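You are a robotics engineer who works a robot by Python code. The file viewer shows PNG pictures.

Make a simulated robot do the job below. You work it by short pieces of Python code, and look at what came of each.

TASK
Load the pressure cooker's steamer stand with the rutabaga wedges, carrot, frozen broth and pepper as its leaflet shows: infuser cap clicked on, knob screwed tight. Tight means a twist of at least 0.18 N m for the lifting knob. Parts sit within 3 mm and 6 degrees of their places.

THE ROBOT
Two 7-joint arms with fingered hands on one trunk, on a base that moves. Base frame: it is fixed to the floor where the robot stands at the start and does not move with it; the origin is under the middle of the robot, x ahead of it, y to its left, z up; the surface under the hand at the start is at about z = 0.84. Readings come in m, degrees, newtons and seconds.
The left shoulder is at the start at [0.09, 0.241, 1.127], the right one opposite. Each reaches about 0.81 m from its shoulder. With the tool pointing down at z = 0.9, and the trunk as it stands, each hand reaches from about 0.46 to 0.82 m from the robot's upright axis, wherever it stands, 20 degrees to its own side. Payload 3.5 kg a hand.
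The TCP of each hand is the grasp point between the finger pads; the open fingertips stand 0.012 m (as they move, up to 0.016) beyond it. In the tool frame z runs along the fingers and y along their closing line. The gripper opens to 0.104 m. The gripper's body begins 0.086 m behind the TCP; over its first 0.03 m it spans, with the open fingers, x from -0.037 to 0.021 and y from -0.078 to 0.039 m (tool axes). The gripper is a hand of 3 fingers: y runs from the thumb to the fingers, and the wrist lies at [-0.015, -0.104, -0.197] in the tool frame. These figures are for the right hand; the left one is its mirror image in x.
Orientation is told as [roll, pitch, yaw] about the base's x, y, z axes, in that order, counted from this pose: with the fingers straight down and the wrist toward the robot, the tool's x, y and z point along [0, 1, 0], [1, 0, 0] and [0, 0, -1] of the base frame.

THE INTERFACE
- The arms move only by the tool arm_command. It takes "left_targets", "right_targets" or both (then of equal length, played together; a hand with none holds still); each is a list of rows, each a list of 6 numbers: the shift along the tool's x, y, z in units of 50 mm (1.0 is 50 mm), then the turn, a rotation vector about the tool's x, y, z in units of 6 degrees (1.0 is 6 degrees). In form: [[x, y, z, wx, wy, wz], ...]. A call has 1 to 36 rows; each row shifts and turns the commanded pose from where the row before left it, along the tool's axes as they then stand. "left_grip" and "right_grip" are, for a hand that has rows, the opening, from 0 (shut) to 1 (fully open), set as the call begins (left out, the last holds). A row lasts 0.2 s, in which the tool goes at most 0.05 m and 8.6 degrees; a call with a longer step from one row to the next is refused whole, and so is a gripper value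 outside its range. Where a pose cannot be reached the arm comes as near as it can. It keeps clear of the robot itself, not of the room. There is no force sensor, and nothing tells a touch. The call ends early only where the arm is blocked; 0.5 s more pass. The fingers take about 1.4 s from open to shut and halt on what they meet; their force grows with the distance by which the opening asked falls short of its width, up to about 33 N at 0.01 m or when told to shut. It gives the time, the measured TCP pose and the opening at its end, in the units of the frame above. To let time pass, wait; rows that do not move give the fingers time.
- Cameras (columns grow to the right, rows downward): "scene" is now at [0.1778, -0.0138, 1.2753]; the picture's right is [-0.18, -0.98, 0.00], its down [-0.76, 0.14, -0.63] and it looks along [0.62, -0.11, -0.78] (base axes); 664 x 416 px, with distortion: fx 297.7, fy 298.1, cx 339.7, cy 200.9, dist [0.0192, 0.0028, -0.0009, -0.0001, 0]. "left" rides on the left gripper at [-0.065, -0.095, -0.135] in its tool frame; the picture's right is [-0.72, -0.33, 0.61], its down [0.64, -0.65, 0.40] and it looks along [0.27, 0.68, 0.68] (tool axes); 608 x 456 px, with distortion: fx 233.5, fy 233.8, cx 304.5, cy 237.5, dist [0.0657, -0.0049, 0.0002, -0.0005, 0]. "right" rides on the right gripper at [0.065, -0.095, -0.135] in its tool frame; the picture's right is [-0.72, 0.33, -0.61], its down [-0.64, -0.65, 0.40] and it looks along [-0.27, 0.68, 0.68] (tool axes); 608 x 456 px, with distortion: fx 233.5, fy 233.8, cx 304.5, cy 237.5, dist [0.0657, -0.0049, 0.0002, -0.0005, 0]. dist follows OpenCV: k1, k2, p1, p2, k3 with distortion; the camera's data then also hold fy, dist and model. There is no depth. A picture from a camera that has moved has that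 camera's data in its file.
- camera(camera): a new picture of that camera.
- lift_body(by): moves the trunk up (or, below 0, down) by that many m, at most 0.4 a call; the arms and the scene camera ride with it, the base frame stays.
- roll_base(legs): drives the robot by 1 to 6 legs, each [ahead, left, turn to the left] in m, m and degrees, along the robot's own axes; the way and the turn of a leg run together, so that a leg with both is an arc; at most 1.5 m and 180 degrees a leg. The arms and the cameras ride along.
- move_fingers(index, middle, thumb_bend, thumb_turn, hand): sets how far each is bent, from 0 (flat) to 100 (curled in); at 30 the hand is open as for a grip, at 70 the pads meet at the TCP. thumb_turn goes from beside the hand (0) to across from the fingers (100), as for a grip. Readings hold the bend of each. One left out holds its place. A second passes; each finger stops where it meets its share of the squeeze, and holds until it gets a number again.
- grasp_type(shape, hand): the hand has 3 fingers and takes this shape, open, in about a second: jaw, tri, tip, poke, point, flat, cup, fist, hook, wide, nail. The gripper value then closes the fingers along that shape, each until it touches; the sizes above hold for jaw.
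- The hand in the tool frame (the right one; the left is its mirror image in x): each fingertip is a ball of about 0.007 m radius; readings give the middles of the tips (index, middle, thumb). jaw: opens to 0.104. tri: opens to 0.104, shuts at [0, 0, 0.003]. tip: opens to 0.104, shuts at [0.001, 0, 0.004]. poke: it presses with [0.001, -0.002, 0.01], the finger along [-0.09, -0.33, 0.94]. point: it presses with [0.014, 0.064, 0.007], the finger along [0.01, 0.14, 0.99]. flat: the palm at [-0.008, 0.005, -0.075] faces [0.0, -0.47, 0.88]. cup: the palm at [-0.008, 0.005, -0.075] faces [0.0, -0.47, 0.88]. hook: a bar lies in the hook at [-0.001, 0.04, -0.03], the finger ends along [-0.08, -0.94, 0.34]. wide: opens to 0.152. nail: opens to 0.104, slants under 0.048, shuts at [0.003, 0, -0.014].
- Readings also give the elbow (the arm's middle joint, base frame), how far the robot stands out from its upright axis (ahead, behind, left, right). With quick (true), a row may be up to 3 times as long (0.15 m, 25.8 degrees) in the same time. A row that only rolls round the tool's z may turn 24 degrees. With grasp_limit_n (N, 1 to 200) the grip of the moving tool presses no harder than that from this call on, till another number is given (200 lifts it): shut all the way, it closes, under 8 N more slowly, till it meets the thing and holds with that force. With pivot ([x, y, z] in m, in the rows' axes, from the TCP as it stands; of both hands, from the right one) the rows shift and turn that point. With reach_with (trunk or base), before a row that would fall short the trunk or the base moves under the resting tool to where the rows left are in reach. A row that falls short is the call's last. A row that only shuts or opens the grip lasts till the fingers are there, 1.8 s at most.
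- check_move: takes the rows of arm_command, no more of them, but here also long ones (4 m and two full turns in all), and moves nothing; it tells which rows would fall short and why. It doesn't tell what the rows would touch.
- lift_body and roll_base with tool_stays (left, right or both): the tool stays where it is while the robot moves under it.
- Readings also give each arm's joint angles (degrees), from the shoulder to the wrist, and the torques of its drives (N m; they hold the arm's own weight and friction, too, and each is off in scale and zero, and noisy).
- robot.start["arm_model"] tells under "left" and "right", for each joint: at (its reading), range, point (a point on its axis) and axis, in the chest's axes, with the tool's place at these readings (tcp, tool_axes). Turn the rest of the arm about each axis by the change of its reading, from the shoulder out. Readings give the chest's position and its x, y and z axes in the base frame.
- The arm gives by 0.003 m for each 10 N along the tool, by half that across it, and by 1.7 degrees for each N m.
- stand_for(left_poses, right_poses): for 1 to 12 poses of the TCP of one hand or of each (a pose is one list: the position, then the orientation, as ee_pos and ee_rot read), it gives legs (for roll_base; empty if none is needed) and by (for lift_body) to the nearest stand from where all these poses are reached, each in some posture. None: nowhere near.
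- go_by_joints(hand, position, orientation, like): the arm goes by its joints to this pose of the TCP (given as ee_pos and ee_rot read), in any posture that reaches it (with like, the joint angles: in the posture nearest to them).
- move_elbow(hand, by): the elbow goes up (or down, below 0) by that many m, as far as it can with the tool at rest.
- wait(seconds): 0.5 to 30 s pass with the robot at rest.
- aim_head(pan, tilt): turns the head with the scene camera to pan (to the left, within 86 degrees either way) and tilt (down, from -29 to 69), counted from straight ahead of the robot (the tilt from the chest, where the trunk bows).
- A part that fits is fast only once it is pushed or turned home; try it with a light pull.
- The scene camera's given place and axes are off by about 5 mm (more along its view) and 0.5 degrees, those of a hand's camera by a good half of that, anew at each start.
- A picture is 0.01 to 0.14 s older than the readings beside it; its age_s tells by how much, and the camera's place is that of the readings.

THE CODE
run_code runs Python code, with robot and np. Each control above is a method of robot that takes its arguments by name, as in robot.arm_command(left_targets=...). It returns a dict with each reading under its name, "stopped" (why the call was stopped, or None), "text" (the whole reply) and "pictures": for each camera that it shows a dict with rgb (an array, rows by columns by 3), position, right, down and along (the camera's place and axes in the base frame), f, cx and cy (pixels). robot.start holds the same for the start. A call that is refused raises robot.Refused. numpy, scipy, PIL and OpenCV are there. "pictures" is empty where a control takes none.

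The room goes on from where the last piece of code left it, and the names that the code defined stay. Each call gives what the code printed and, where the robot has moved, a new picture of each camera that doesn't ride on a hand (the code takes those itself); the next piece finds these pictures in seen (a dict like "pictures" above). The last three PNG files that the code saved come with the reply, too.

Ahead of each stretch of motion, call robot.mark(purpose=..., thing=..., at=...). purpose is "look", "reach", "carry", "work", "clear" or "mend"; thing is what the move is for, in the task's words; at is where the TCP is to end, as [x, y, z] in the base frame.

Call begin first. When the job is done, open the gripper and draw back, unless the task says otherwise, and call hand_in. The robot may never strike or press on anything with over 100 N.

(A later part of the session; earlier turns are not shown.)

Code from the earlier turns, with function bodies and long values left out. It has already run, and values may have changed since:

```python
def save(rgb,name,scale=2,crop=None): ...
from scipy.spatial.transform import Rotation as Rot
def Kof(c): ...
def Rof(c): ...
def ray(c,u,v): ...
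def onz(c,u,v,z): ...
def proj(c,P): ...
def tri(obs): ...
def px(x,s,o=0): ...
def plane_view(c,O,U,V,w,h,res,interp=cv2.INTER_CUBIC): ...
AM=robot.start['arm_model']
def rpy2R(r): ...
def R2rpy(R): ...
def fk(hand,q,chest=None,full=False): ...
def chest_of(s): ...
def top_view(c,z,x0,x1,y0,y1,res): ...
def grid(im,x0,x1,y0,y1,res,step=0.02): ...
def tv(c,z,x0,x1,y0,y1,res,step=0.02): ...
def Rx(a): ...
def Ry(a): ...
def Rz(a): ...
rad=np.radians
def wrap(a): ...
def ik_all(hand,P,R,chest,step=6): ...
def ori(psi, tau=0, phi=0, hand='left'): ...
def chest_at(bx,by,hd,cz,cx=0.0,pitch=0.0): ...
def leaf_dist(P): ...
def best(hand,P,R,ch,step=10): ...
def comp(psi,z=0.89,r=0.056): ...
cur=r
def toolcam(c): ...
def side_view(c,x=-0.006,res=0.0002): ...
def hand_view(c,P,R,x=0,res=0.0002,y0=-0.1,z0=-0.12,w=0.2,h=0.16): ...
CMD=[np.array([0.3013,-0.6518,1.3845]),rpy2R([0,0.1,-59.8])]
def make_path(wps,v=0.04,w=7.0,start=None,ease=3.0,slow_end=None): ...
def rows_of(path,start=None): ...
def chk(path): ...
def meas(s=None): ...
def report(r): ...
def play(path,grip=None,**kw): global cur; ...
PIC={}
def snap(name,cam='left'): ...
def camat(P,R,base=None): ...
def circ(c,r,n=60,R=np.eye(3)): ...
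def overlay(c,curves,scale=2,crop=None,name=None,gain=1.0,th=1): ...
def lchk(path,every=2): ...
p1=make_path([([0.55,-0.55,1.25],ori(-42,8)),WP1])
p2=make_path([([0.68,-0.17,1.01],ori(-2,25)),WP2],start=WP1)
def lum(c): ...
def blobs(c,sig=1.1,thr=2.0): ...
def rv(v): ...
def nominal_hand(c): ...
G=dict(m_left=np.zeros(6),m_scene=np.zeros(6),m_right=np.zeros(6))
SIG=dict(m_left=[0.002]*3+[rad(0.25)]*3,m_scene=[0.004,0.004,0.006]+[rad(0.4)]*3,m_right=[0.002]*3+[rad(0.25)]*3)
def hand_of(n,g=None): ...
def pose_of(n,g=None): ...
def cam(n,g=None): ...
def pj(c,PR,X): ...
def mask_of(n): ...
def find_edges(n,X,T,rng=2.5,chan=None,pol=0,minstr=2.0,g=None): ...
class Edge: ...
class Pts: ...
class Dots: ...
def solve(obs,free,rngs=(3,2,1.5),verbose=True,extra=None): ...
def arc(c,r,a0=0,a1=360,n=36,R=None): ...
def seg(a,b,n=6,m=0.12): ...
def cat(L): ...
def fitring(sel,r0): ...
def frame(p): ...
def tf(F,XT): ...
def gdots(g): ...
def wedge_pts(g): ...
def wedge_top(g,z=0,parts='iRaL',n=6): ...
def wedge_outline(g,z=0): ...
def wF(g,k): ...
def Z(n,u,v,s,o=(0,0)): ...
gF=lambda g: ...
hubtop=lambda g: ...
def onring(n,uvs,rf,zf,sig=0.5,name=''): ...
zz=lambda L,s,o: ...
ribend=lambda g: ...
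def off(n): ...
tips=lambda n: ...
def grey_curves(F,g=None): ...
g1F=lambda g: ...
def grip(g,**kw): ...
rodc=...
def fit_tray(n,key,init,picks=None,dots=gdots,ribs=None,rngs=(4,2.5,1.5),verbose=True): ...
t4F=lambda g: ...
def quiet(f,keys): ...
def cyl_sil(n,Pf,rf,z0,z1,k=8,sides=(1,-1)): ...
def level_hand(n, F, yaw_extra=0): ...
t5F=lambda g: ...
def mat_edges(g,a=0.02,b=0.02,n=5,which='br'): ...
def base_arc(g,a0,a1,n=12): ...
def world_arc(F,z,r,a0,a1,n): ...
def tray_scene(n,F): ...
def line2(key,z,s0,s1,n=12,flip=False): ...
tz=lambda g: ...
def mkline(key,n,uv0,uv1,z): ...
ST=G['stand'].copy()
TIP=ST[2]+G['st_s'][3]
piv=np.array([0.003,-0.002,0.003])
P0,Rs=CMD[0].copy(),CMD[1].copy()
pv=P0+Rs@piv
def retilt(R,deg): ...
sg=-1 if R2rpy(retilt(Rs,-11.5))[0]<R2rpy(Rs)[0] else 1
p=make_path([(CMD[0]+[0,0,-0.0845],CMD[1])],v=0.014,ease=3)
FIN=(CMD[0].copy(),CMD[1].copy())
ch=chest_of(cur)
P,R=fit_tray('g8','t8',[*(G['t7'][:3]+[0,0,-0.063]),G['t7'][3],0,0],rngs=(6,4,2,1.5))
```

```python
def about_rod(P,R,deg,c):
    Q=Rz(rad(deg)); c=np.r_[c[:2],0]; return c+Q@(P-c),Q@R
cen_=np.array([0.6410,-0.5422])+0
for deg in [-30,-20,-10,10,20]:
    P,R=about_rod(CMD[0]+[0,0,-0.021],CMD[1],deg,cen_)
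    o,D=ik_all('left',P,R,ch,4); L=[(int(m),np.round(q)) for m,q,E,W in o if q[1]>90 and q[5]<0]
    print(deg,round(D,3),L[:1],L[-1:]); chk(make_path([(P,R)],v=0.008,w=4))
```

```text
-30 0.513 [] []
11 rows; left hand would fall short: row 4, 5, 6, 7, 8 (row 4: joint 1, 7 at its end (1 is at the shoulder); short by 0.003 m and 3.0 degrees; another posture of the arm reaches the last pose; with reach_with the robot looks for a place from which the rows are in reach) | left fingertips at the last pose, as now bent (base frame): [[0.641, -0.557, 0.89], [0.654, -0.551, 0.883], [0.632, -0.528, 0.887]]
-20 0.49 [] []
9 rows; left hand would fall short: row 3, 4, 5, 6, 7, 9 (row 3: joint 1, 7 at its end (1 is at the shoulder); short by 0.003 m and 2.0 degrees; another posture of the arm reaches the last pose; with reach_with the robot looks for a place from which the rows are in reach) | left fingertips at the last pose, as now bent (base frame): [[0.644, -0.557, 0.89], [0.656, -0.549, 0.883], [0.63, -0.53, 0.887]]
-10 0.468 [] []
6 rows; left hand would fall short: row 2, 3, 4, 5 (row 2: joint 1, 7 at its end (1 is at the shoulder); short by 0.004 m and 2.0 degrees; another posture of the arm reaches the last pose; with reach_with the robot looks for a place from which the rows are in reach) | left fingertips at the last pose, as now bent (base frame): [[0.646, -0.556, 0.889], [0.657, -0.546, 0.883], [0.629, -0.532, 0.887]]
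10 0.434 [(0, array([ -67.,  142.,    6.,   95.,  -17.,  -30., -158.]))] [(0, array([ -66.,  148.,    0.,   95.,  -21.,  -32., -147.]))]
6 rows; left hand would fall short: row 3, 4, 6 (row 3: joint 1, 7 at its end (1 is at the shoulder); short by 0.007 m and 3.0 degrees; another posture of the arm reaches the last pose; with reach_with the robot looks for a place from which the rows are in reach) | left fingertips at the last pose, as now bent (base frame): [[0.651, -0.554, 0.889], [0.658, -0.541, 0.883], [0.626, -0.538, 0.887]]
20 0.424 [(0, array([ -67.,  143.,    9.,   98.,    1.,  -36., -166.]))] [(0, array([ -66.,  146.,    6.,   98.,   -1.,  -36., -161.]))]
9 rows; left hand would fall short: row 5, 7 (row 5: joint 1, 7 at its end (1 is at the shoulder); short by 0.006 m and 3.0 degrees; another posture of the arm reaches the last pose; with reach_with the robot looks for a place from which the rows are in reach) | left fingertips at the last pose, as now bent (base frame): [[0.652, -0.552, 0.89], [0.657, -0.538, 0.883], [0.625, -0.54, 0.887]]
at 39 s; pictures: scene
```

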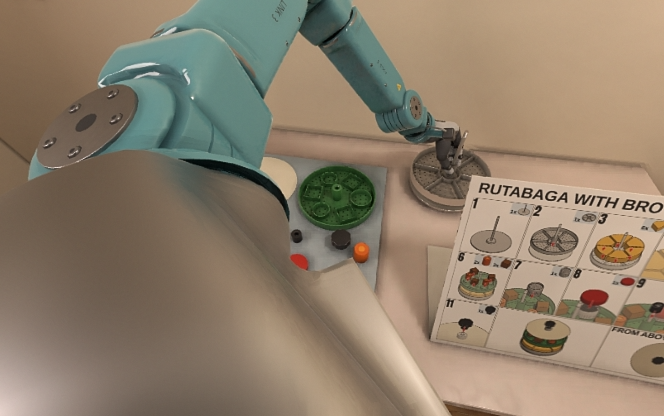

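```python
robot.mark(purpose='carry',thing='grey steamer tray',at=[0.6414,-0.5427,0.891])
cur=robot.lift_body(by=-0.02); CMD[0]=CMD[0]+[0,0,-0.02]; report(cur); print([l_ for l_ in cur['text'].split('\n') if 'chest' in l_ or 'short' in l_ or 'reach' in l_])
snap('g9'); P,R=fit_tray('g9','t9',[*(G['t8'][:3]+meas()[0]-PIC['g8']['meas'][0]),G['t8'][3],-0.03,0.02],rngs=(6,4,2,1.5)); print(P-ST)
overlay(cam('g9'),grey_curves((P,R))+[(rodc(),1)],2.5,None,'a.png',gain=1.3)
```

```text
t 40.1 stopped None pos [ 0.6428 -0.5435  0.8936] dP(mm) [ 1.4 -0.8  2.6] dR [-0.17 -0.32 -0.12] gap 0.0154 bend [66.0, 65.0, 63.0, 100.0]
   q [-66.7, 123.3, 24.4, 94.5, -8.9, -16.7, 165.6] elbow [0.576, -0.2125, 1.2665] chest z 1.242 tq [7.8, 1.53, 3.88, -1.85, 0.09, -0.29, -0.12]
['chest position: [0.0561, -0.2907, 1.242]', 'chest axes: [[0.4999, -0.8603, -0.1001], [0.8646, 0.5024, 0.0001], [0.0502, -0.0866, 0.995]]']
g9/dots:188,0.20
t9 [ 0.6413 -0.5409  0.864  -0.8732 -0.0012 -0.0002] +- [0.     0.     0.0001 0.0006 0.0018 0.0025]
centre [ 0.6413 -0.5409  0.864 ] normal [-0.0002  0.0012  1.    ] tilt 0.07 yaw -50.0 | in hand [ 0.0152 -0.0037  0.025 ] [-0.4775  0.0278 -0.8782]
[-0.0003  0.0011  0.0148]
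at 40 s; pictures: scene, a.png
```

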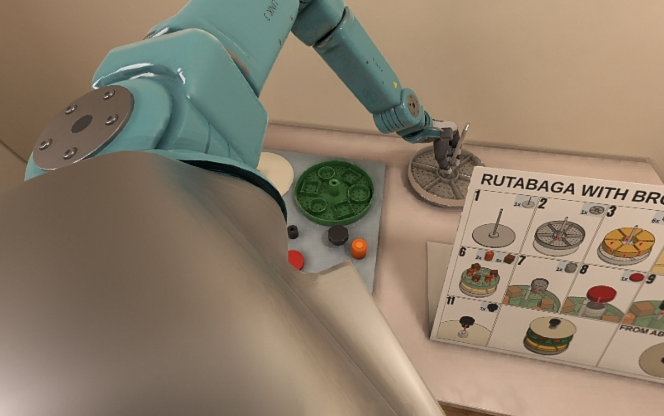

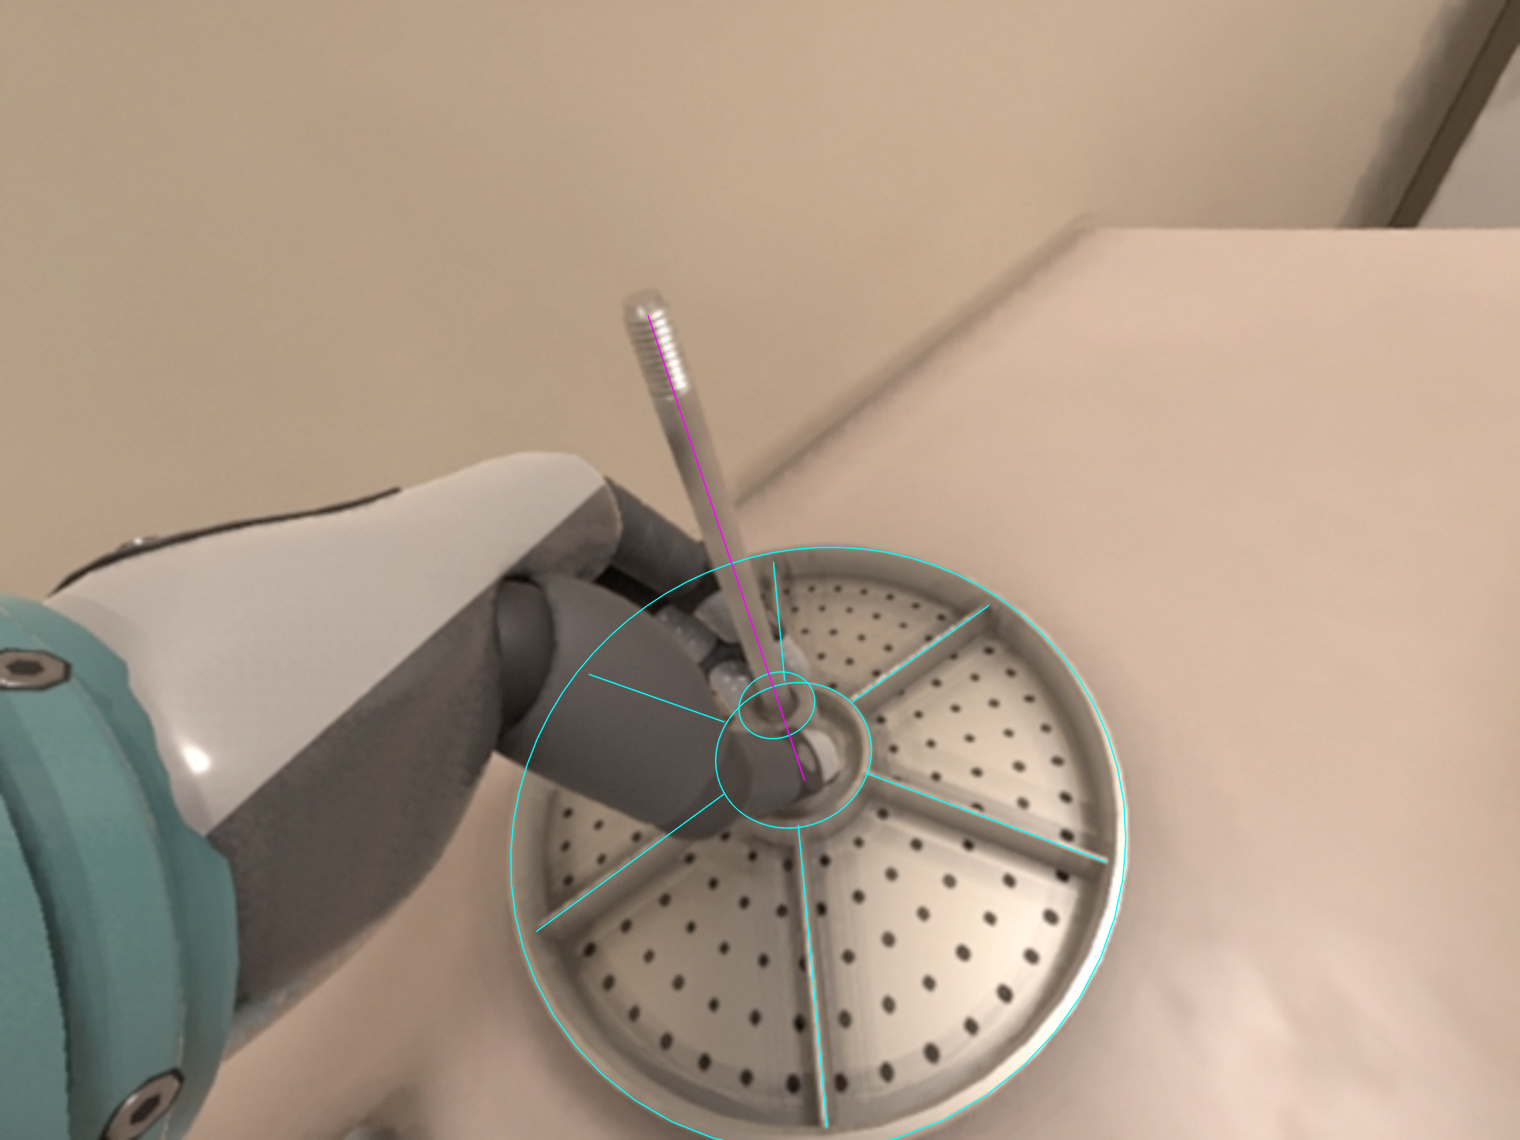

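```python
C=np.array([0.6413,-0.5412]); ch=chest_of(cur)
def wcen(k,r=0.056): return np.array([G[k][0]+r*np.cos(G[k][2]),G[k][1]+r*np.sin(G[k][2])])
def fam(P,R,ch,step=15,mmin=8):
    o,D=ik_all('left',P,R,ch,step); print('  D',round(D,3))
    for m,q,E,W in o:
        if m>mmin: print('   ',int(m),np.round(q),np.round(E,2))
for k in ['W2','W5','W4','W3','W1']:
    print(k,wcen(k)); fam([*wcen(k),0.877],ori(np.degrees(G[k][2]),25),ch,20,10)
for psi in [40,-20,-80]:
    print(psi); fam(comp(psi),ori(psi,25),ch,20,10)
```

```text
W2 [ 0.4757 -0.0199]
  D 0.349
    18 [ 100.   82.  128.  118.  -68.  -97. -143.] [ 0.55 -0.06  1.22]
    18 [100.  82. 128. 118. 112.  97.  37.] [ 0.55 -0.06  1.22]
    12 [ -11.   -9.  115.  118.   65. -102.  -28.] [ 0.21 -0.11  0.95]
    12 [ -11.   -9.  115.  118. -115.  102.  152.] [ 0.21 -0.11  0.95]
W5 [ 0.3818 -0.0068]
  D 0.348
    12 [ 110.   97.  116.  118.  -81.  -98. -159.] [0.5  0.01 1.21]
    16 [110.  97. 116. 118.  99.  98.  21.] [0.5  0.01 1.21]
W4 [0.3947 0.0873]
  D 0.421
    13 [ 114.  104.  106.   99.  -78. -102. -141.] [0.47 0.04 1.2 ]
    13 [114. 104. 106.  99. 102. 102.  39.] [0.47 0.04 1.2 ]
W3 [0.4075 0.1809]
  D 0.529
    17 [ 100.  120.  129.   61.  -98.  -94. -126.] [0.4  0.09 1.21]
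    17 [100. 120. 129.  61.  82.  94.  54.] [0.4  0.09 1.21]
    10 [ 118.  117.   95.   61.  -81. -105. -126.] [0.42 0.07 1.18]
    10 [118. 117.  95.  61.  99. 105.  54.] [0.42 0.07 1.18]
    15 [-47.   7. 109.  61.  90. -99. -62.] [0.21 0.05 1.07]
    15 [-47.   7. 109.  61. -90.  99. 118.] [0.21 0.05 1.07]
W1 [0.5016 0.1684]
  D 0.508
    23 [ 106.  106.  117.   70.  -77.  -92. -114.] [0.46 0.05 1.21]
    23 [106. 106. 117.  70. 103.  92.  66.] [0.46 0.05 1.21]
    12 [ -34.   74. -118.   70.  -61. -103. -109.] [0.48 0.02 1.16]
    12 [ -34.   74. -118.   70.  119.  103.   71.] [0.48 0.02 1.16]
    12 [ 146.  106.   62.   70.  -61. -103. -109.] [0.48 0.02 1.16]
    12 [146. 106.  62.  70. 119. 103.  71.] [0.48 0.02 1.16]
    13 [ -28.   17.  127.   70.   63. -101.  -46.] [0.28 0.02 1.01]
    13 [ -28.   17.  127.   70. -117.  101.  134.] [0.28 0.02 1.01]
    24 [-38.  11. 112.  70.  79. -90. -42.] [0.24 0.04 1.04]
    24 [ -38.   11.  112.   70. -101.   90.  138.] [0.24 0.04 1.04]
    17 [-49.   8.  97.  70.  95. -78. -41.] [0.21 0.06 1.07]
    17 [-49.   8.  97.  70. -85.  78. 139.] [0.21 0.06 1.07]
40
  D 0.447
    23 [ 28.   9.   5.  91. -32. -92.  94.] [ 0.39 -0.28  0.98]
    16 [ 28.   9.   5.  91. 148.  92. -86.] [ 0.39 -0.28  0.98]
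    16 [ 29.  22. -10.  91. -17. -98. 107.] [ 0.44 -0.25  0.99]
    14 [  34.   35.  -27.   91.   -1. -101.  122.] [ 0.49 -0.23  1.03]
    16 [ 45.  46. -49.  91.  15. -99. 137.] [ 0.53 -0.22  1.08]
    21 [ 63.  53. -78.  91.  30. -93. 151.] [ 0.56 -0.23  1.14]
    13 [  63.   53.  -78.   91. -150.   93.  -29.] [ 0.56 -0.23  1.14]
    26 [  86.   52. -110.   91. -137.   85.  -17.] [ 0.57 -0.25  1.19]
    18 [ 31.  -5.  19.  91. -45. -83.  82.] [ 0.34 -0.33  0.98]
    18 [ 31.  -5.  19.  91. 135.  83. -98.] [ 0.34 -0.33  0.98]
-20
  D 0.467
    44 [ 28.  21.  11.  85.  18. -67.  35.] [ 0.44 -0.24  0.99]
    53 [ 27.  34.  -4.  85.  26. -61.  50.] [ 0.48 -0.2   1.02]
    10 [  27.   34.   -4.   85. -154.   61. -130.] [ 0.48 -0.2   1.02]
    59 [ 30.  47. -22.  85.  33. -55.  64.] [ 0.52 -0.18  1.06]
    16 [  30.   47.  -22.   85. -147.   55. -116.] [ 0.52 -0.18  1.06]
    59 [ 42.  58. -47.  85.  38. -46.  79.] [ 0.55 -0.17  1.11]
    21 [  42.   58.  -47.   85. -142.   46. -101.] [ 0.55 -0.17  1.11]
    59 [ 66.  63. -83.  85.  40. -38.  95.] [ 0.57 -0.18  1.16]
    24 [  66.   63.  -83.   85. -140.   38.  -85.] [ 0.57 -0.18  1.16]
    25 [  93.   61. -122.   85.   38.  -29.  115.] [ 0.58 -0.21  1.22]
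    21 [  93.   61. -122.   85. -142.   29.  -65.] [ 0.58 -0.21  1.22]
    15 [ 98.  -8. 130.  85. -38. -46. -67.] [ 0.41 -0.46  1.23]
    15 [ 98.  -8. 130.  85. 142.  46. 113.] [ 0.41 -0.46  1.23]
    12 [ 48. -10.  56.  85. -10. -70.  -9.] [ 0.36 -0.39  1.03]
    21 [ 39.  -2.  40.  85.  -0. -71.   6.] [ 0.37 -0.34  1.  ]
    32 [ 32.   9.  25.  85.   9. -70.  21.] [ 0.4  -0.29  0.99]
-80
  D 0.567
    35 [ 55.  29.  -5.  38.  64. -76. -37.] [ 0.51 -0.31  1.09]
    28 [  55.   29.   -5.   38. -116.   76.  143.] [ 0.51 -0.31  1.09]
    35 [ 57.  35. -25.  38.  82. -69. -35.] [ 0.52 -0.29  1.1 ]
    26 [ 57.  35. -25.  38. -98.  69. 145.] [ 0.52 -0.29  1.1 ]
    35 [ 62.  40. -47.  38. 101. -63. -35.] [ 0.53 -0.28  1.12]
    27 [ 62.  40. -47.  38. -79.  63. 145.] [ 0.53 -0.28  1.12]
    35 [ 69.  43. -71.  38. 122. -56. -38.] [ 0.54 -0.28  1.14]
    29 [ 69.  43. -71.  38. -58.  56. 142.] [ 0.54 -0.28  1.14]
    20 [ 77.  44. -95.  38. 144. -51. -44.] [ 0.55 -0.29  1.16]
    35 [ 77.  44. -95.  38. -36.  51. 136.] [ 0.55 -0.29  1.16]
    27 [  85.   42. -120.   38.  -12.   49.  129.] [ 0.55 -0.3   1.18]
    24 [ 86.  11. 122.  38. -64. -76. -75.] [ 0.49 -0.39  1.18]
    24 [ 86.  11. 122.  38. 116.  76. 105.] [ 0.49 -0.39  1.18]
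    31 [ 80.   8. 104.  38. -46. -81. -71.] [ 0.48 -0.39  1.15]
    29 [ 80.   8. 104.  38. 134.  81. 109.] [ 0.48 -0.39  1.15]
    29 [ 74.   8.  86.  38. -28. -85. -66.] [ 0.47 -0.39  1.13]
    11 [ 74.   8.  86.  38. 152.  85. 114.] [ 0.47 -0.39  1.13]
    27 [ 68.   9.  68.  38.  -9. -87. -59.] [ 0.47 -0.38  1.11]
    27 [ 63.  12.  50.  38.   9. -87. -53.] [ 0.48 -0.36  1.1 ]
    29 [ 58.  17.  32.  38.  28. -85. -46.] [ 0.48 -0.34  1.09]
    11 [  58.   17.   32.   38. -152.   85.  134.] [ 0.48 -0.34  1.09]
    33 [ 56.  23.  14.  38.  46. -81. -41.] [ 0.5  -0.32  1.08]
    29 [  56.   23.   14.   38. -134.   81.  139.] [ 0.5  -0.32  1.08]
at 40 s; pictures: none, as the robot has not moved
```

```python
def trunk(cz):
    pt=max(0,np.interp(cz,[1.0,1.1316,1.242,1.26,1.365],[18,11.26,5.75,5.05,0])); return 0.366*np.sin(rad(pt)),pt
def chest2(bx,by,hd,cz): cx,pt=trunk(cz); return chest_at(bx,by,hd,cz,cx,pt)
def bestn(P,R,ch,step=10,like=None):
    o,D=ik_all('left',P,R,ch,step); b=(-99,None,None)
    for m,q,E,W in o:
        if q[1]>85 or q[5]>-8 or abs(q[2])>100: continue
        Ec=ch[1].T@(E-ch[0])
        if Ec[1]<0.24 and Ec[0]<0.2: continue
        if E[2]<0.97 or leaf_dist(E+np.linspace(0,1,6)[:,None]*(W-E)).min()<0.09: continue
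        m=min(m,(0.58-D)*1000)
        if m>b[0]: b=(m,q,E)
    return b
PS=dict([(k,([*wcen(k),0.877],ori(np.degrees(G[k][2]),25))) for k in ['W1','W2','W3','W4','W5']]+[('c%d'%a,(comp(a),ori(a,25))) for a in [50,30,10,-10,-30,-50,-70]]+[('W6',([*wcen('W6'),0.877],ori(140,-28))),('i-130',(comp(-130),ori(-130,-28)))])
print(' '*24,' '.join('%6s'%k for k in PS))
for cz in [1.2,1.28,1.36]:
  for hd in [0,-15,-30,-45]:
    for by in [-0.28,-0.36,-0.44]:
        bx=(0.075+0.136*by)/0.991
        ch_=chest2(bx,by,hd,cz)
        print('%.2f %4d %.2f %.3f     '%(cz,hd,by,bx),' '.join('%6d'%bestn(P,R,ch_,15)[0] for P,R in PS.values()))
```

```text
W1     W2     W3     W4     W5    c50    c30    c10   c-10   c-30   c-50   c-70     W6  i-130
1.20    0 -0.28 0.037          53     22     44     21      9    -99    -99    -99    -99    -99    -99    -99     16    -99
1.20    0 -0.36 0.026          53     33     42     37     21    -99    -99    -99    -99    -99    -99    -99     15    -99
1.20    0 -0.44 0.015          -1     49      0     44     38    -99     13     10    -99    -99    -99    -99      6    -99
1.20  -15 -0.28 0.037          38     14     29     18      4    -99     -1      0    -99    -99    -99    -99     19    -99
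1.20  -15 -0.36 0.026          41     27     30     32     19     19     26     29     23    -99    -99    -99     19     16
1.20  -15 -0.44 0.015           6     39      0     29     33     30     41     44     42     19    -99    -99     13     40
1.20  -30 -0.28 0.037          31     12     19     23      7     24     36     40     41     23    -99    -99     26     38
1.20  -30 -0.36 0.026          32     27     21     27     23     20     33     52     57     54     22    -99     19     54
1.20  -30 -0.44 0.015         -99     33    -99     23     28     20     38     52     59     66     43      8     14     61
1.20  -45 -0.28 0.037          26     17     16      1      8     13     28     47     59     67     49     13     12     62
1.20  -45 -0.36 0.026          15     27     11     17     17     15     30     44     49     58     68     42      9     51
1.20  -45 -0.44 0.015         -99     26    -99      9     18     15     32     37     43     53     65     51      9     44
1.28    0 -0.28 0.037          66     37     53     35     24    -99    -99    -99    -99    -99    -99    -99      7    -99
1.28    0 -0.36 0.026          24     49     33     49     36    -99    -99    -99    -99    -99    -99    -99      5    -99
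1.28    0 -0.44 0.015         -99     65    -99     57     50    -99    -99    -99    -99    -99    -99    -99    -99    -99
1.28  -15 -0.28 0.037          48     28     38     31     18    -99    -99    -99    -99    -99    -99    -99     19    -99
1.28  -15 -0.36 0.026          43     40     37     36     31    -99    -99    -99    -99    -99    -99    -99     13    -99
1.28  -15 -0.44 0.015         -99     46    -99     38     35    -99     32     24      3    -99    -99    -99      6      0
1.28  -30 -0.28 0.037          37     24     27     24     18    -99     13     14      1    -99    -99    -99     24    -99
1.28  -30 -0.36 0.026          38     38     28     31     25     29     43     47     36      8    -99    -99     19     31
1.28  -30 -0.44 0.015         -99     34    -99     28     31     28     45     60     59     30    -99    -99      8     56
1.28  -45 -0.28 0.037          29     20     19     13    -99     23     37     54     58     34      2    -99     28     53
1.28  -45 -0.36 0.026          13     27     -2     27     15     21     37     56     66     63     30    -99     18     66
1.28  -45 -0.44 0.015         -99     31    -99     20     23     24     39     52     59     70     47     14      6     60
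1.36    0 -0.28 0.037          27     58     42     53     43    -99    -99    -99    -99    -99    -99    -99      1    -99
1.36    0 -0.36 0.026         -99     69    -99     59     54    -99    -99    -99    -99    -99    -99    -99      0    -99
1.36    0 -0.44 0.015         -99     36    -99     21     60    -99    -99    -99    -99    -99    -99    -99      2    -99
1.36  -15 -0.28 0.037          54     47     44     35     35    -99    -99    -99    -99    -99    -99    -99      4    -99
1.36  -15 -0.36 0.026         -99     48      0     45     37    -99    -99    -99    -99    -99    -99    -99      0    -99
1.36  -15 -0.44 0.015         -99     56    -99     36     43    -99    -99    -99    -99    -99    -99    -99    -99    -99
1.36  -30 -0.28 0.037          51     32     34     26     23    -99    -99    -99    -99    -99    -99    -99     13    -99
1.36  -30 -0.36 0.026           1     38    -99     36     26    -99    -99    -99    -99    -99    -99    -99      7    -99
1.36  -30 -0.44 0.015         -99     45    -99     31     33    -99     29     21      1    -99    -99    -99    -99      0
1.36  -45 -0.28 0.037          38     21     33     18      8    -99     11     12      0    -99    -99    -99     18    -99
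1.36  -45 -0.36 0.026         -99     28    -99     33     18     17     48     47     30      4    -99    -99     10     27
1.36  -45 -0.44 0.015         -99     36    -99      7     34     14     52     66     51     22    -99    -99      0     50
at 40 s; pictures: none, as the robot has not moved
```

```python
def go(path,grip=None,**kw):
    rows=rows_of(path); t=robot.check_move(left_targets=rows[:36])['text']
    if 'every row is in reach' not in t: print(t); raise RuntimeError('not in reach')
    return play(path,grip,**kw)
CMD[0]=np.array([0.6416,-0.5427,0.892])
Rr=CMD[1]; P0=CMD[0].copy()
hold=[(P0+[0,0,0.0005],Rr),(P0+[0,0,0.001],Rr),(P0+[0,0,0.002],Rr)]
p=hold+make_path([(P0-0.05*Rr[:,2],Rr),(np.array([0.66,-0.44,1.04]),ori(-25,27))],start=hold[-1],v=0.035)
robot.mark(purpose='clear',thing='grey steamer tray',at=list(map(float,p[-1][0])))
go(p,grip=0.5,grasp_limit_n=20); snap('g10'); snap('g10s','scene')
P,R=fit_tray('g10','t10',G['t9'],rngs=(3,2,1.5)); print(P-ST)
overlay(cam('g10'),grey_curves((P,R))+[(rodc(),1)],2.5,None,'a.png',gain=1.3)
```

```text
t 44.2 stopped None pos [ 0.6605 -0.4383  1.0403] dP(mm) [0.5 1.7 0.3] dR [ 0.19 -0.31 -0.1 ] gap 0.0501 bend [50.0, 50.0, 51.0, 100.0]
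   q [-8.1, 128.9, -23.5, 116.7, 19.4, -10.4, 148.6] elbow [0.5193, -0.1254, 1.4061] chest z 1.2398 tq [5.57, 9.02, 5.26, -2.56, 0.02, -0.08, 0.04]
g10/dots:276,0.25
t10 [ 0.6407 -0.5397  0.8651 -0.8729  0.0019  0.0009] +- [0.0001 0.0001 0.0003 0.0009 0.0031 0.0029]
centre [ 0.6407 -0.5397  0.8651] normal [ 0.0009 -0.0019  1.    ] tilt 0.12 yaw -50.0 | in hand [-0.0094  0.0244  0.2005] [-0.4513  0.0042 -0.8924]
[-0.001   0.0023  0.016 ]
at 44 s; pictures: scene, a.png
```

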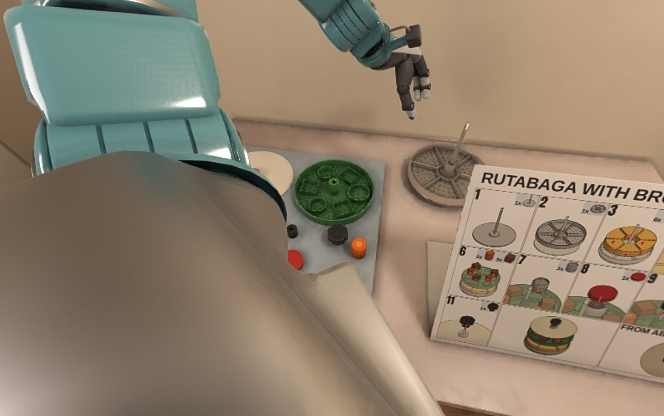

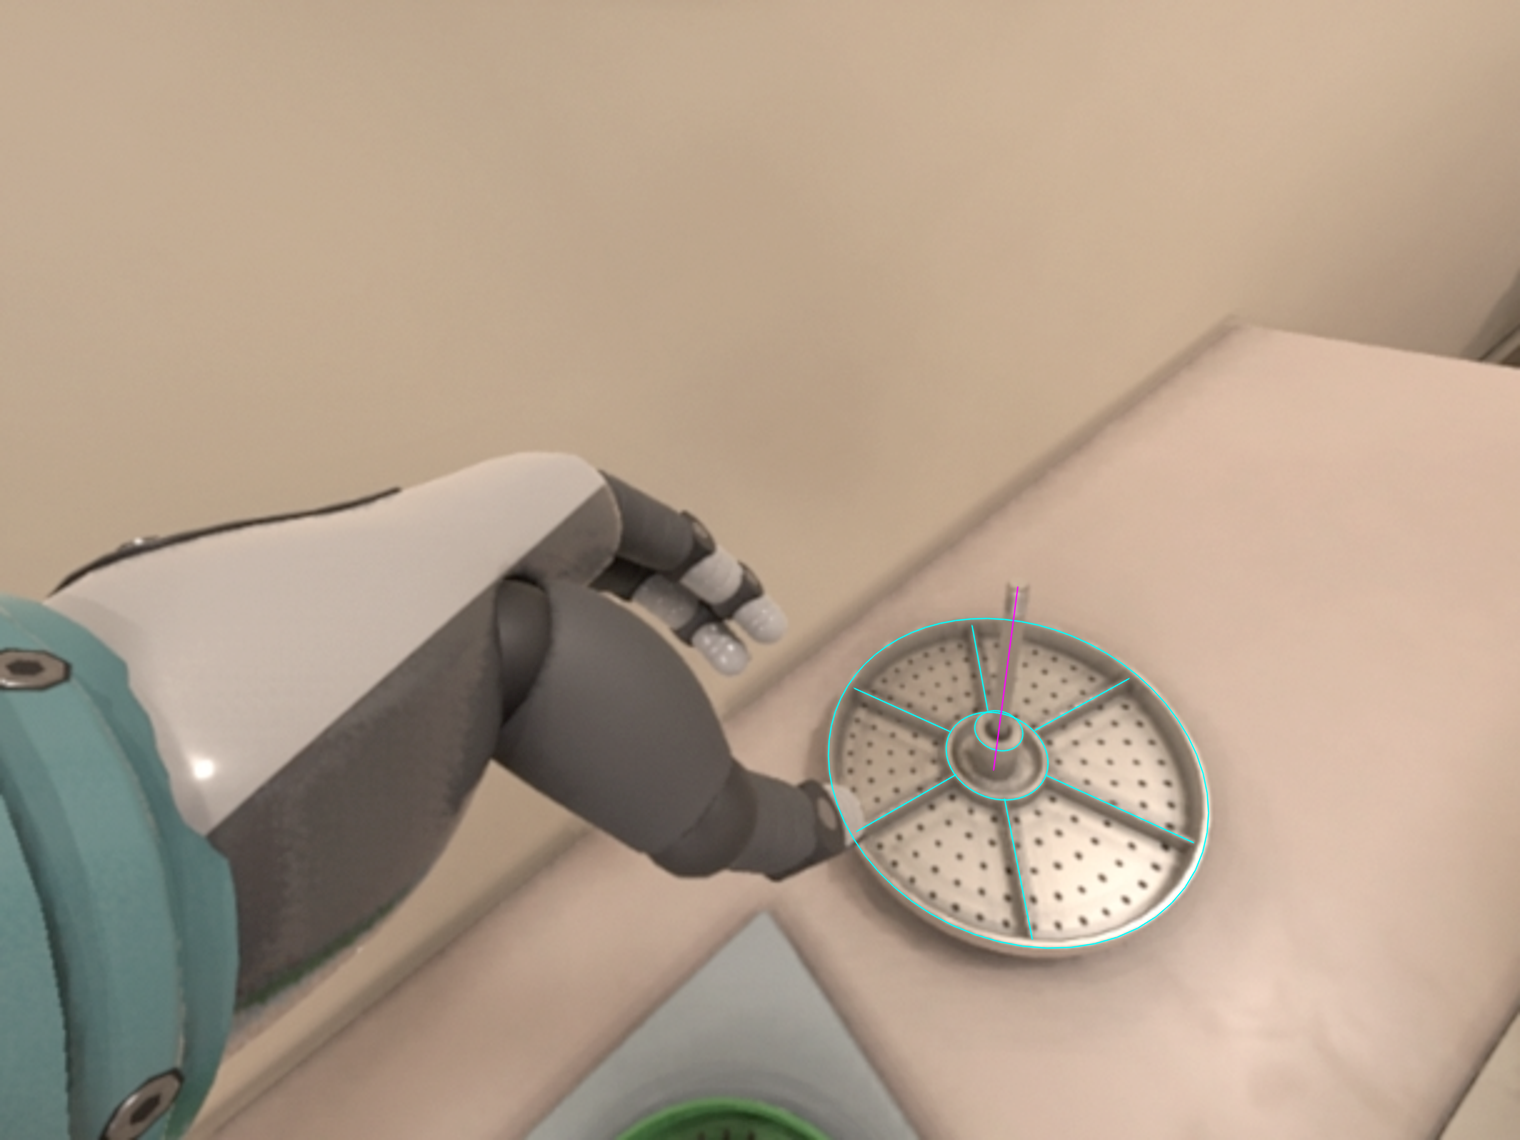

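```python
def jac(q,ch):
    P,R,pts,axs=fk('left',q,ch,True); return P,R,np.vstack([np.cross(axs,P-pts).T,axs.T])
RG=np.array(AM['left']['range'])
def sim(path,q,ch,W=np.ones(7),start=None):
    q=np.array(q,float); out=[]
    for P,R in path:
        for it in range(6):
            p,r_,J=jac(q,ch); e=np.r_[P-p,Rot.from_matrix(R@r_.T).as_rotvec()]; w=W.copy()
            for k in range(3):
                Jw=J*w; dq=w*(Jw.T@np.linalg.solve(Jw@Jw.T+1e-5*np.eye(6),e)); dq=np.degrees(dq)*(0.5 if it<2 else 1)
                bad=((q+dq>RG[:,1])|(q+dq<RG[:,0]))&(w>0)
                if not bad.any(): break
                w[bad]=0
            q=np.clip(q+dq,RG[:,0],RG[:,1])
        out.append(q.copy())
    return np.array(out)
ch3=chest_of(PIC['w1']['state'])
print(np.round(sim(p1,[121.6,7.6,-59.3,75.8,71.3,-115,61.2],ch3)[-1]),PIC['w1']['state']['left_joint angles'])
print(np.round(sim(p2,PIC['w1']['state']['left_joint angles'],ch3)[-1]),PIC['w2']['state']['left_joint angles'])
print(np.round(sim(p,PIC['g9']['state']['left_joint angles'],chest_of(cur))[-1]),cur['left_joint angles'])
robot.mark(purpose='reach',thing='rutabaga wedge',at=[0.662,-0.25,1.04])
cur=robot.roll_base(legs=[[0,0,27],[0.05,-0.102,0]])
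CMD[0],CMD[1]=meas(); report(cur); print(cur['robot x, y, heading'],cur['chest position'],cur['right_ee_pos'],cur['stopped'])
snap('b1'); snap('b1s','scene'); save(PIC['b1']['rgb'],'a.png',2)
```

```text
[ 68.  99. -63. 125.  62. -60.  81.] [93.4, 98.0, -85.8, 124.3, 61.5, -63.7, 78.8]
[  91.  147. -124.   75.  164.  -29.  -38.] [68.1, 132.1, -141.9, 76.9, 53.8, 37.4, 96.2]
[ -9. 131. -24. 117.   8. -10. 161.] [-8.1, 128.9, -23.5, 116.7, 19.4, -10.4, 148.6]
t 47.1 stopped None pos [ 0.6605 -0.254   1.0408] dP(mm) [0. 0. 0.] dR [0. 0. 0.] gap 0.0501 bend [50.0, 50.0, 51.0, 100.0]
   q [-8.1, 129.1, -23.5, 116.7, 19.5, -10.3, 148.7] elbow [0.3925, -0.0371, 1.4099] chest z 1.2384 tq [6.39, 8.93, 4.77, -2.14, 0.03, -0.21, 0.08]
[0.026, -0.3685, -33.2] [0.0562, -0.3908, 1.2384] [0.1674, -0.9193, 1.2719] None
at 47 s; pictures: scene, a.png
```

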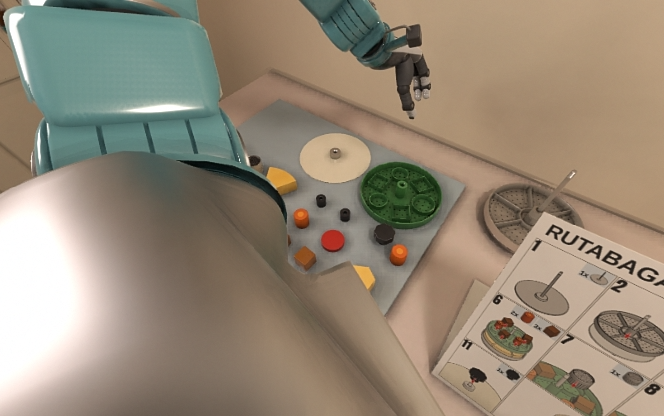

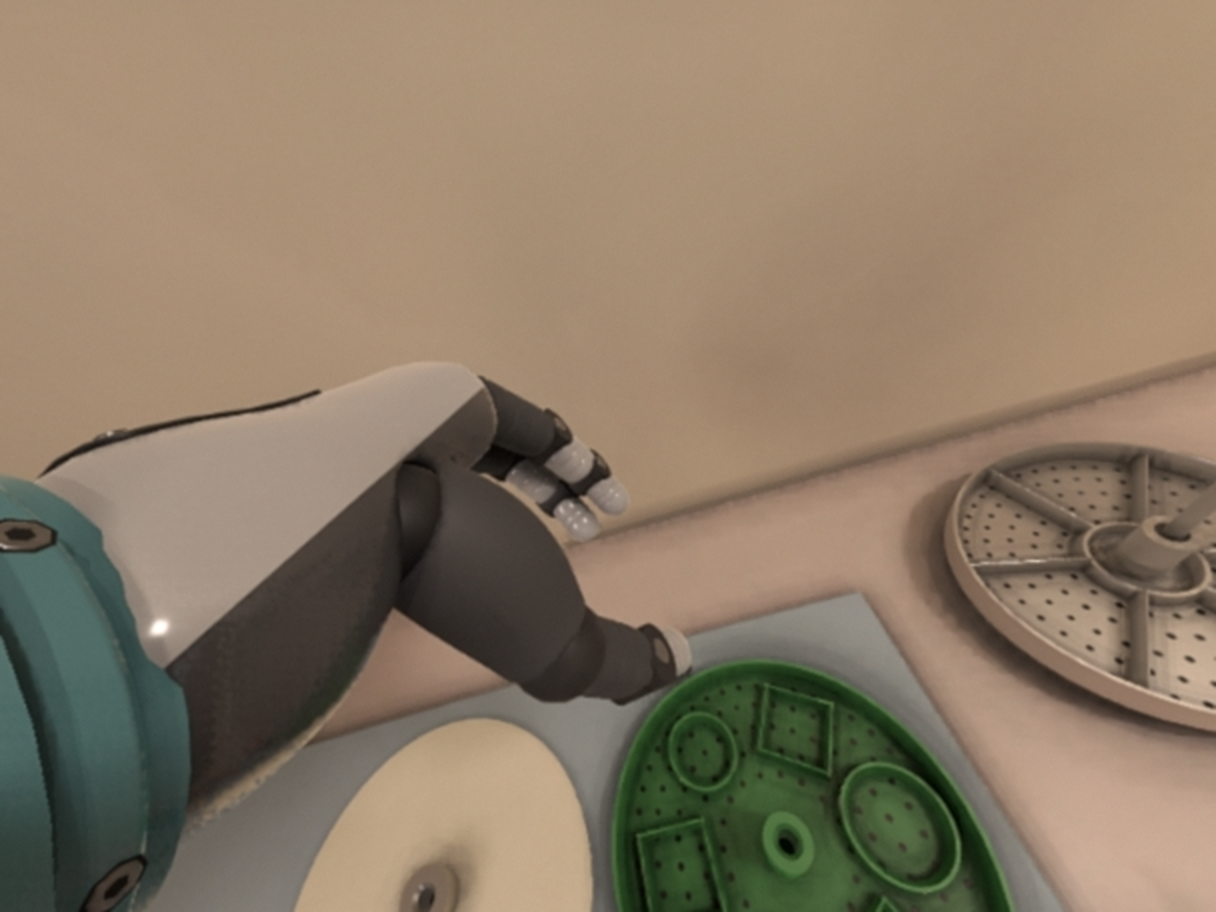

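```python
ch=chest_of(cur); C=np.array([0.6411,-0.5408]); ZF=0.8643
TAU=22
def dirv(a): return np.array([np.cos(rad(a)),np.sin(rad(a)),0])
def pick_pose(k,tau=TAU,lat=0.003,dz=-0.003):
    a=np.degrees(G[k][2]); P=np.r_[G[k][:2],G['wsh'][2]+dz]+dirv(a)*(0.0559+0.0009)+dirv(a+90)*lat*np.sign(tau); return P,ori(a,tau)
def place_pose(psi,h,tau=TAU):
    return np.r_[C,ZF+0.027+h]+dirv(psi)*0.057+dirv(psi+90)*0.003*np.sign(tau),ori(psi,tau)
def jline(q0,q1,n=8):
    for t in np.linspace(0,1,n):
        P,R,pts,_=fk('left',np.array(q0)*(1-t)+np.array(q1)*t,ch,True); print('   ',np.round(P,3),np.round(R2rpy(R)),'wrist',np.round(pts[5],2),'elbow',np.round(pts[3],2))
Pp,Rp=pick_pose('W2'); Hov=Pp-0.045*Rp[:,2]+[0,0,0.01]
o,D=ik_all('left',Hov,Rp,ch,10); print(D)
for m,q,E,W in o:
    if m>8 and q[1]<90 and abs(q[2])<100:
        pp=make_path([(Pp,Rp)],start=(Hov,Rp))+make_path([(Pp+[0,0,0.05],Rp),([0.64,-0.25,0.96],ori(-12,TAU)),([0.72,-0.47,0.95],ori(-20,TAU)),place_pose(-20,0.02)],start=(Pp,Rp))
        Q=sim(pp,q,ch); mm=np.minimum(Q-RG[:,0],RG[:,1]-Q).min()
        print(int(m),np.round(q),np.round(E,2),'->',np.round(Q[-1]),int(mm),'min elbow z',round(min(fk('left',x,ch,True)[2][3][2] for x in Q),2))
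```

```text
0.36778079235768624
22 [-43.  22.  73. 113.  83. -73.  -8.] [0.12 0.02 1.05] -> [ 49.  21. -27.  70.  32. -61.  38.] 22 min elbow z 1.03
14 [-51.  25.  70. 113.  88. -64.  -7.] [0.11 0.04 1.09] -> [ 52.  25. -35.  70.  36. -59.  43.] 14 min elbow z 1.06
9 [ -10.   16.   86.  113.   62. -105.  -18.] [ 0.2  -0.07  0.97] -> [ 45.   1.   4.  70.  11. -69.  16.] 9 min elbow z 0.95
9 [ -10.   16.   86.  113. -118.  105.  162.] [ 0.2  -0.07  0.97] -> [  67.    7.   18.   19. -164.   44.  172.] 0 min elbow z 0.95
17 [-18.  17.  83. 113.  68. -98. -14.] [ 0.18 -0.04  0.98] -> [ 45.   7.  -3.  70.  17. -68.  22.] 17 min elbow z 0.97
25 [-27.  18.  79. 113.  73. -89. -12.] [ 0.15 -0.02  1.  ] -> [ 46.  12. -11.  70.  22. -66.  27.] 22 min elbow z 0.98
30 [-35.  20.  76. 113.  78. -81. -10.] [0.13 0.   1.02] -> [ 47.  17. -19.  70.  27. -64.  33.] 22 min elbow z 1.01
at 47 s; pictures: none, as the robot has not moved
```

```python
QW2=[-37,20,75,113,79,-79,-10]
jline(cur['left_joint angles'],QW2,10)
print(Hov)
# alternative: rows to the same place from the present posture
pa=make_path([([0.58,-0.10,0.99],ori(0,24)),(Hov,Rp)]); chk(pa); print(np.round(sim(pa,cur['left_joint angles'],ch)[::3]))
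```

```text
[ 0.662 -0.254  1.04 ] [-27.  -0.   1.] wrist [ 0.55 -0.16  1.21] elbow [ 0.4  -0.04  1.41]
    [ 0.67  -0.294  1.032] [-29.  -5.  -3.] wrist [ 0.56 -0.18  1.19] elbow [ 0.41 -0.01  1.35]
    [ 0.679 -0.311  1.032] [-30.  -9.  -3.] wrist [ 0.56 -0.19  1.18] elbow [0.41 0.01 1.3 ]
    [ 0.687 -0.303  1.033] [-30. -11.  -2.] wrist [ 0.56 -0.19  1.17] elbow [0.4  0.03 1.24]
    [ 0.69  -0.274  1.028] [-29. -10.  -0.] wrist [ 0.56 -0.16  1.17] elbow [0.37 0.05 1.19]
    [ 0.682 -0.227  1.015] [-27.  -8.   1.] wrist [ 0.55 -0.13  1.17] elbow [0.34 0.05 1.14]
    [ 0.658 -0.17   0.994] [-25.  -6.   1.] wrist [ 0.54 -0.07  1.16] elbow [0.29 0.05 1.1 ]
    [ 0.616 -0.109  0.97 ] [-24.  -3.  -0.] wrist [ 0.5  -0.02  1.14] elbow [0.24 0.05 1.07]
    [ 0.554 -0.049  0.946] [-23.  -0.  -2.] wrist [0.45 0.04 1.12] elbow [0.18 0.03 1.04]
    [0.474 0.002 0.927] [-22.   0.  -5.] wrist [0.38 0.1  1.11] elbow [0.12 0.01 1.03]
[ 0.4781 -0.0002  0.9318]
12 rows; every row is in reach | left fingertips at the last pose, as now bent (base frame): [[0.512, -0.01, 0.93], [0.513, 0.006, 0.923], [0.445, 0.001, 0.928]]
[[  -6.  129.  -25.  117.   19.  -10.  148.]
 [  15.  124.  -50.  120.    9.   -6.  143.]
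 [  44.  125.  -84.  119.   -2.    2.  135.]
 [  66.  132. -110.  115.   -9.   13.  122.]]
at 47 s; pictures: scene
```

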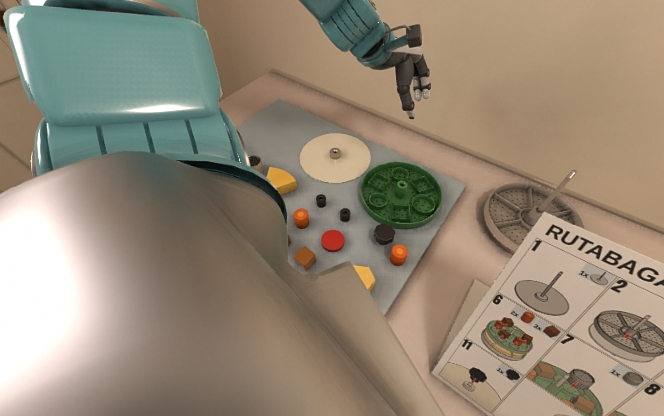

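```python
def gj(P,R,like):
    global cur
    cur=robot.go_by_joints(hand='left',position=[float(x) for x in P],orientation=[float(x) for x in R2rpy(R)],like=[float(x) for x in like])
    CMD[0],CMD[1]=np.array(P,float),R.copy(); report(cur)
    if cur['stopped']: print(cur['text']); raise RuntimeError('stopped')
robot.mark(purpose='reach',thing='rutabaga wedge',at=list(map(float,Pp)))
gj(Hov,Rp,QW2); snap('a1')
def wedge_curves(F,h=0.030): return [wedge_outline(G)@F[1].T+F[0],(wedge_outline(G,-h)@F[1].T+F[0],2)]
def matview(n,keys,name='a.png',scale=2.5,crop=None):
    cv=[]
    for k in keys: cv+=wedge_curves(wF(G,k))[:1]
    cv+=[circ(G['lid'][:3],G['lid'][3])]+[(G[k],1) for k in ['greenhub','sp1','sp2','car1','car2','knob','cap','cup']]
    overlay(cam(n),cv+tips(n),scale,crop,name,gain=1.2)
matview('a1',['W1','W2','W4','W5'])
```

```text
t 51.5 stopped None pos [ 0.4782 -0.0003  0.932 ] dP(mm) [ 0.1 -0.1  0.2] dR [-0.21 -0.08  0.08] gap 0.0501 bend [50.0, 50.0, 51.0, 100.0]
   q [-36.0, 20.4, 75.3, 113.2, 79.0, -79.6, -9.1] elbow [0.1281, 0.0062, 1.0267] chest z 1.2386 tq [-3.3, 6.28, 5.14, 2.47, 0.5, 0.57, 0.04]
at 52 s; pictures: scene, a.png
```

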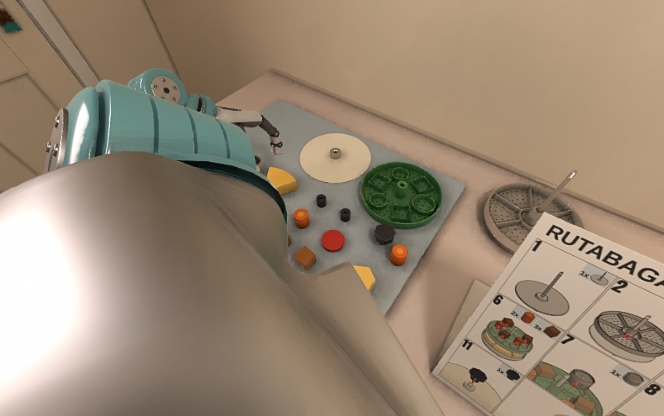

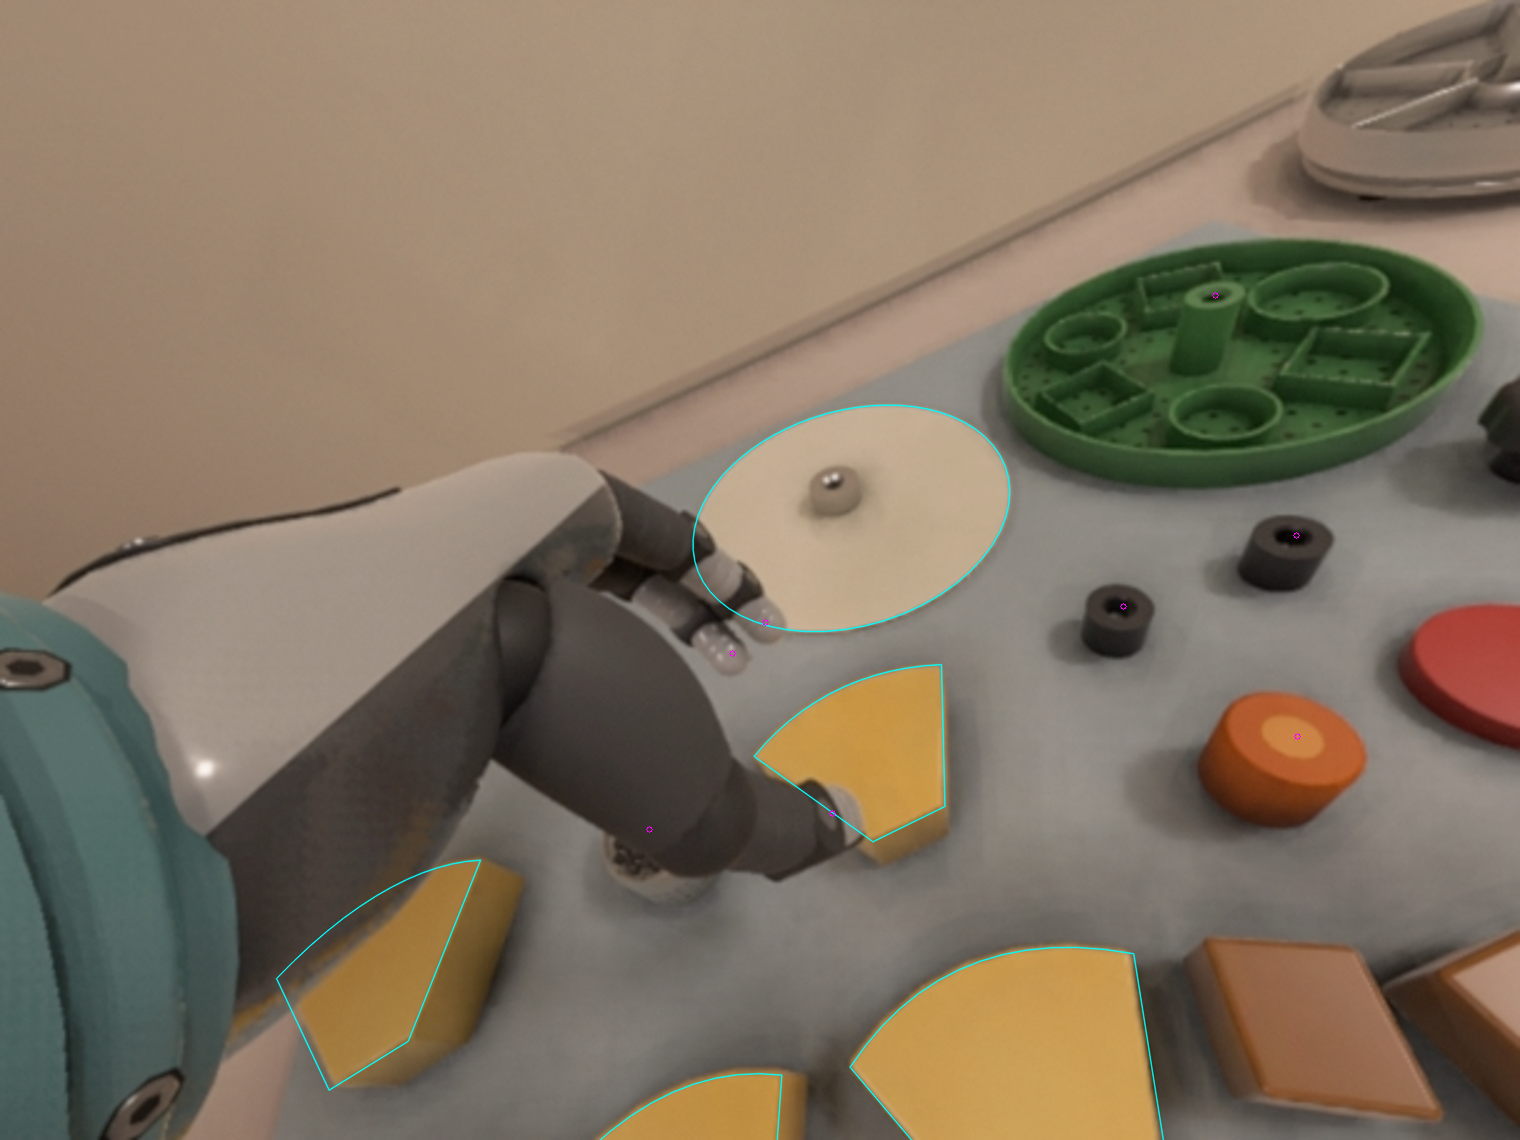

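```python
YEL=[0.5,0.3,-0.8]
def fit_wedge_mat(n,k,parts='iRaL',rngs=(4,2)):
    old=G[k].copy(); SIG['d_'+n]=[0.0007]*3+[rad(0.06)]*3
    o=[Edge(n,lambda g:tf(wF(g,k),wedge_top(g,0,parts,8)),name=k,minstr=3)]
    solve(o,[k],rngs=rngs,verbose=False); r_=o[0].res(G,pose_of(n))*o[0].sig
    print(k,'centre shift mm',np.round((wcen(k)-(old[:2]+0.056*dirv(np.degrees(old[2]))[:2]))*1000,1),'dyaw',round(np.degrees(G[k][2]-old[2]),1),'n',len(r_),'rms',round(np.sqrt(np.mean(r_**2)),2))
fit_wedge_mat('a1','W2','iRa')
Pp,Rp=pick_pose('W2'); dP,dR=off('a1')
robot.mark(purpose='reach',thing='rutabaga wedge',at=list(map(float,Pp)))
go(make_path([(Pp+dP,dR@Rp)],v=0.02),grip=0.70); snap('a2')
matview('a2',['W2','W5'],scale=4,crop=(200,180,480,420))
```

```text
W2 centre shift mm [ 0.1 -0.8] dyaw -0.3 n 21 rms 0.43
t 53.1 stopped None pos [ 0.4766 -0.0189  0.8793] dP(mm) [ 0.2 -1.4 -0.5] dR [-0.05  0.13 -0.09] gap 0.0737 bend [42.0, 42.0, 41.0, 99.0]
   q [-33.4, 16.1, 68.1, 111.2, 73.9, -74.4, -13.7] elbow [0.1228, -0.0173, 1.0119] chest z 1.2386 tq [-3.42, 6.5, 4.72, 3.08, 0.61, 0.43, 0.03]
at 53 s; pictures: scene, a.png
```

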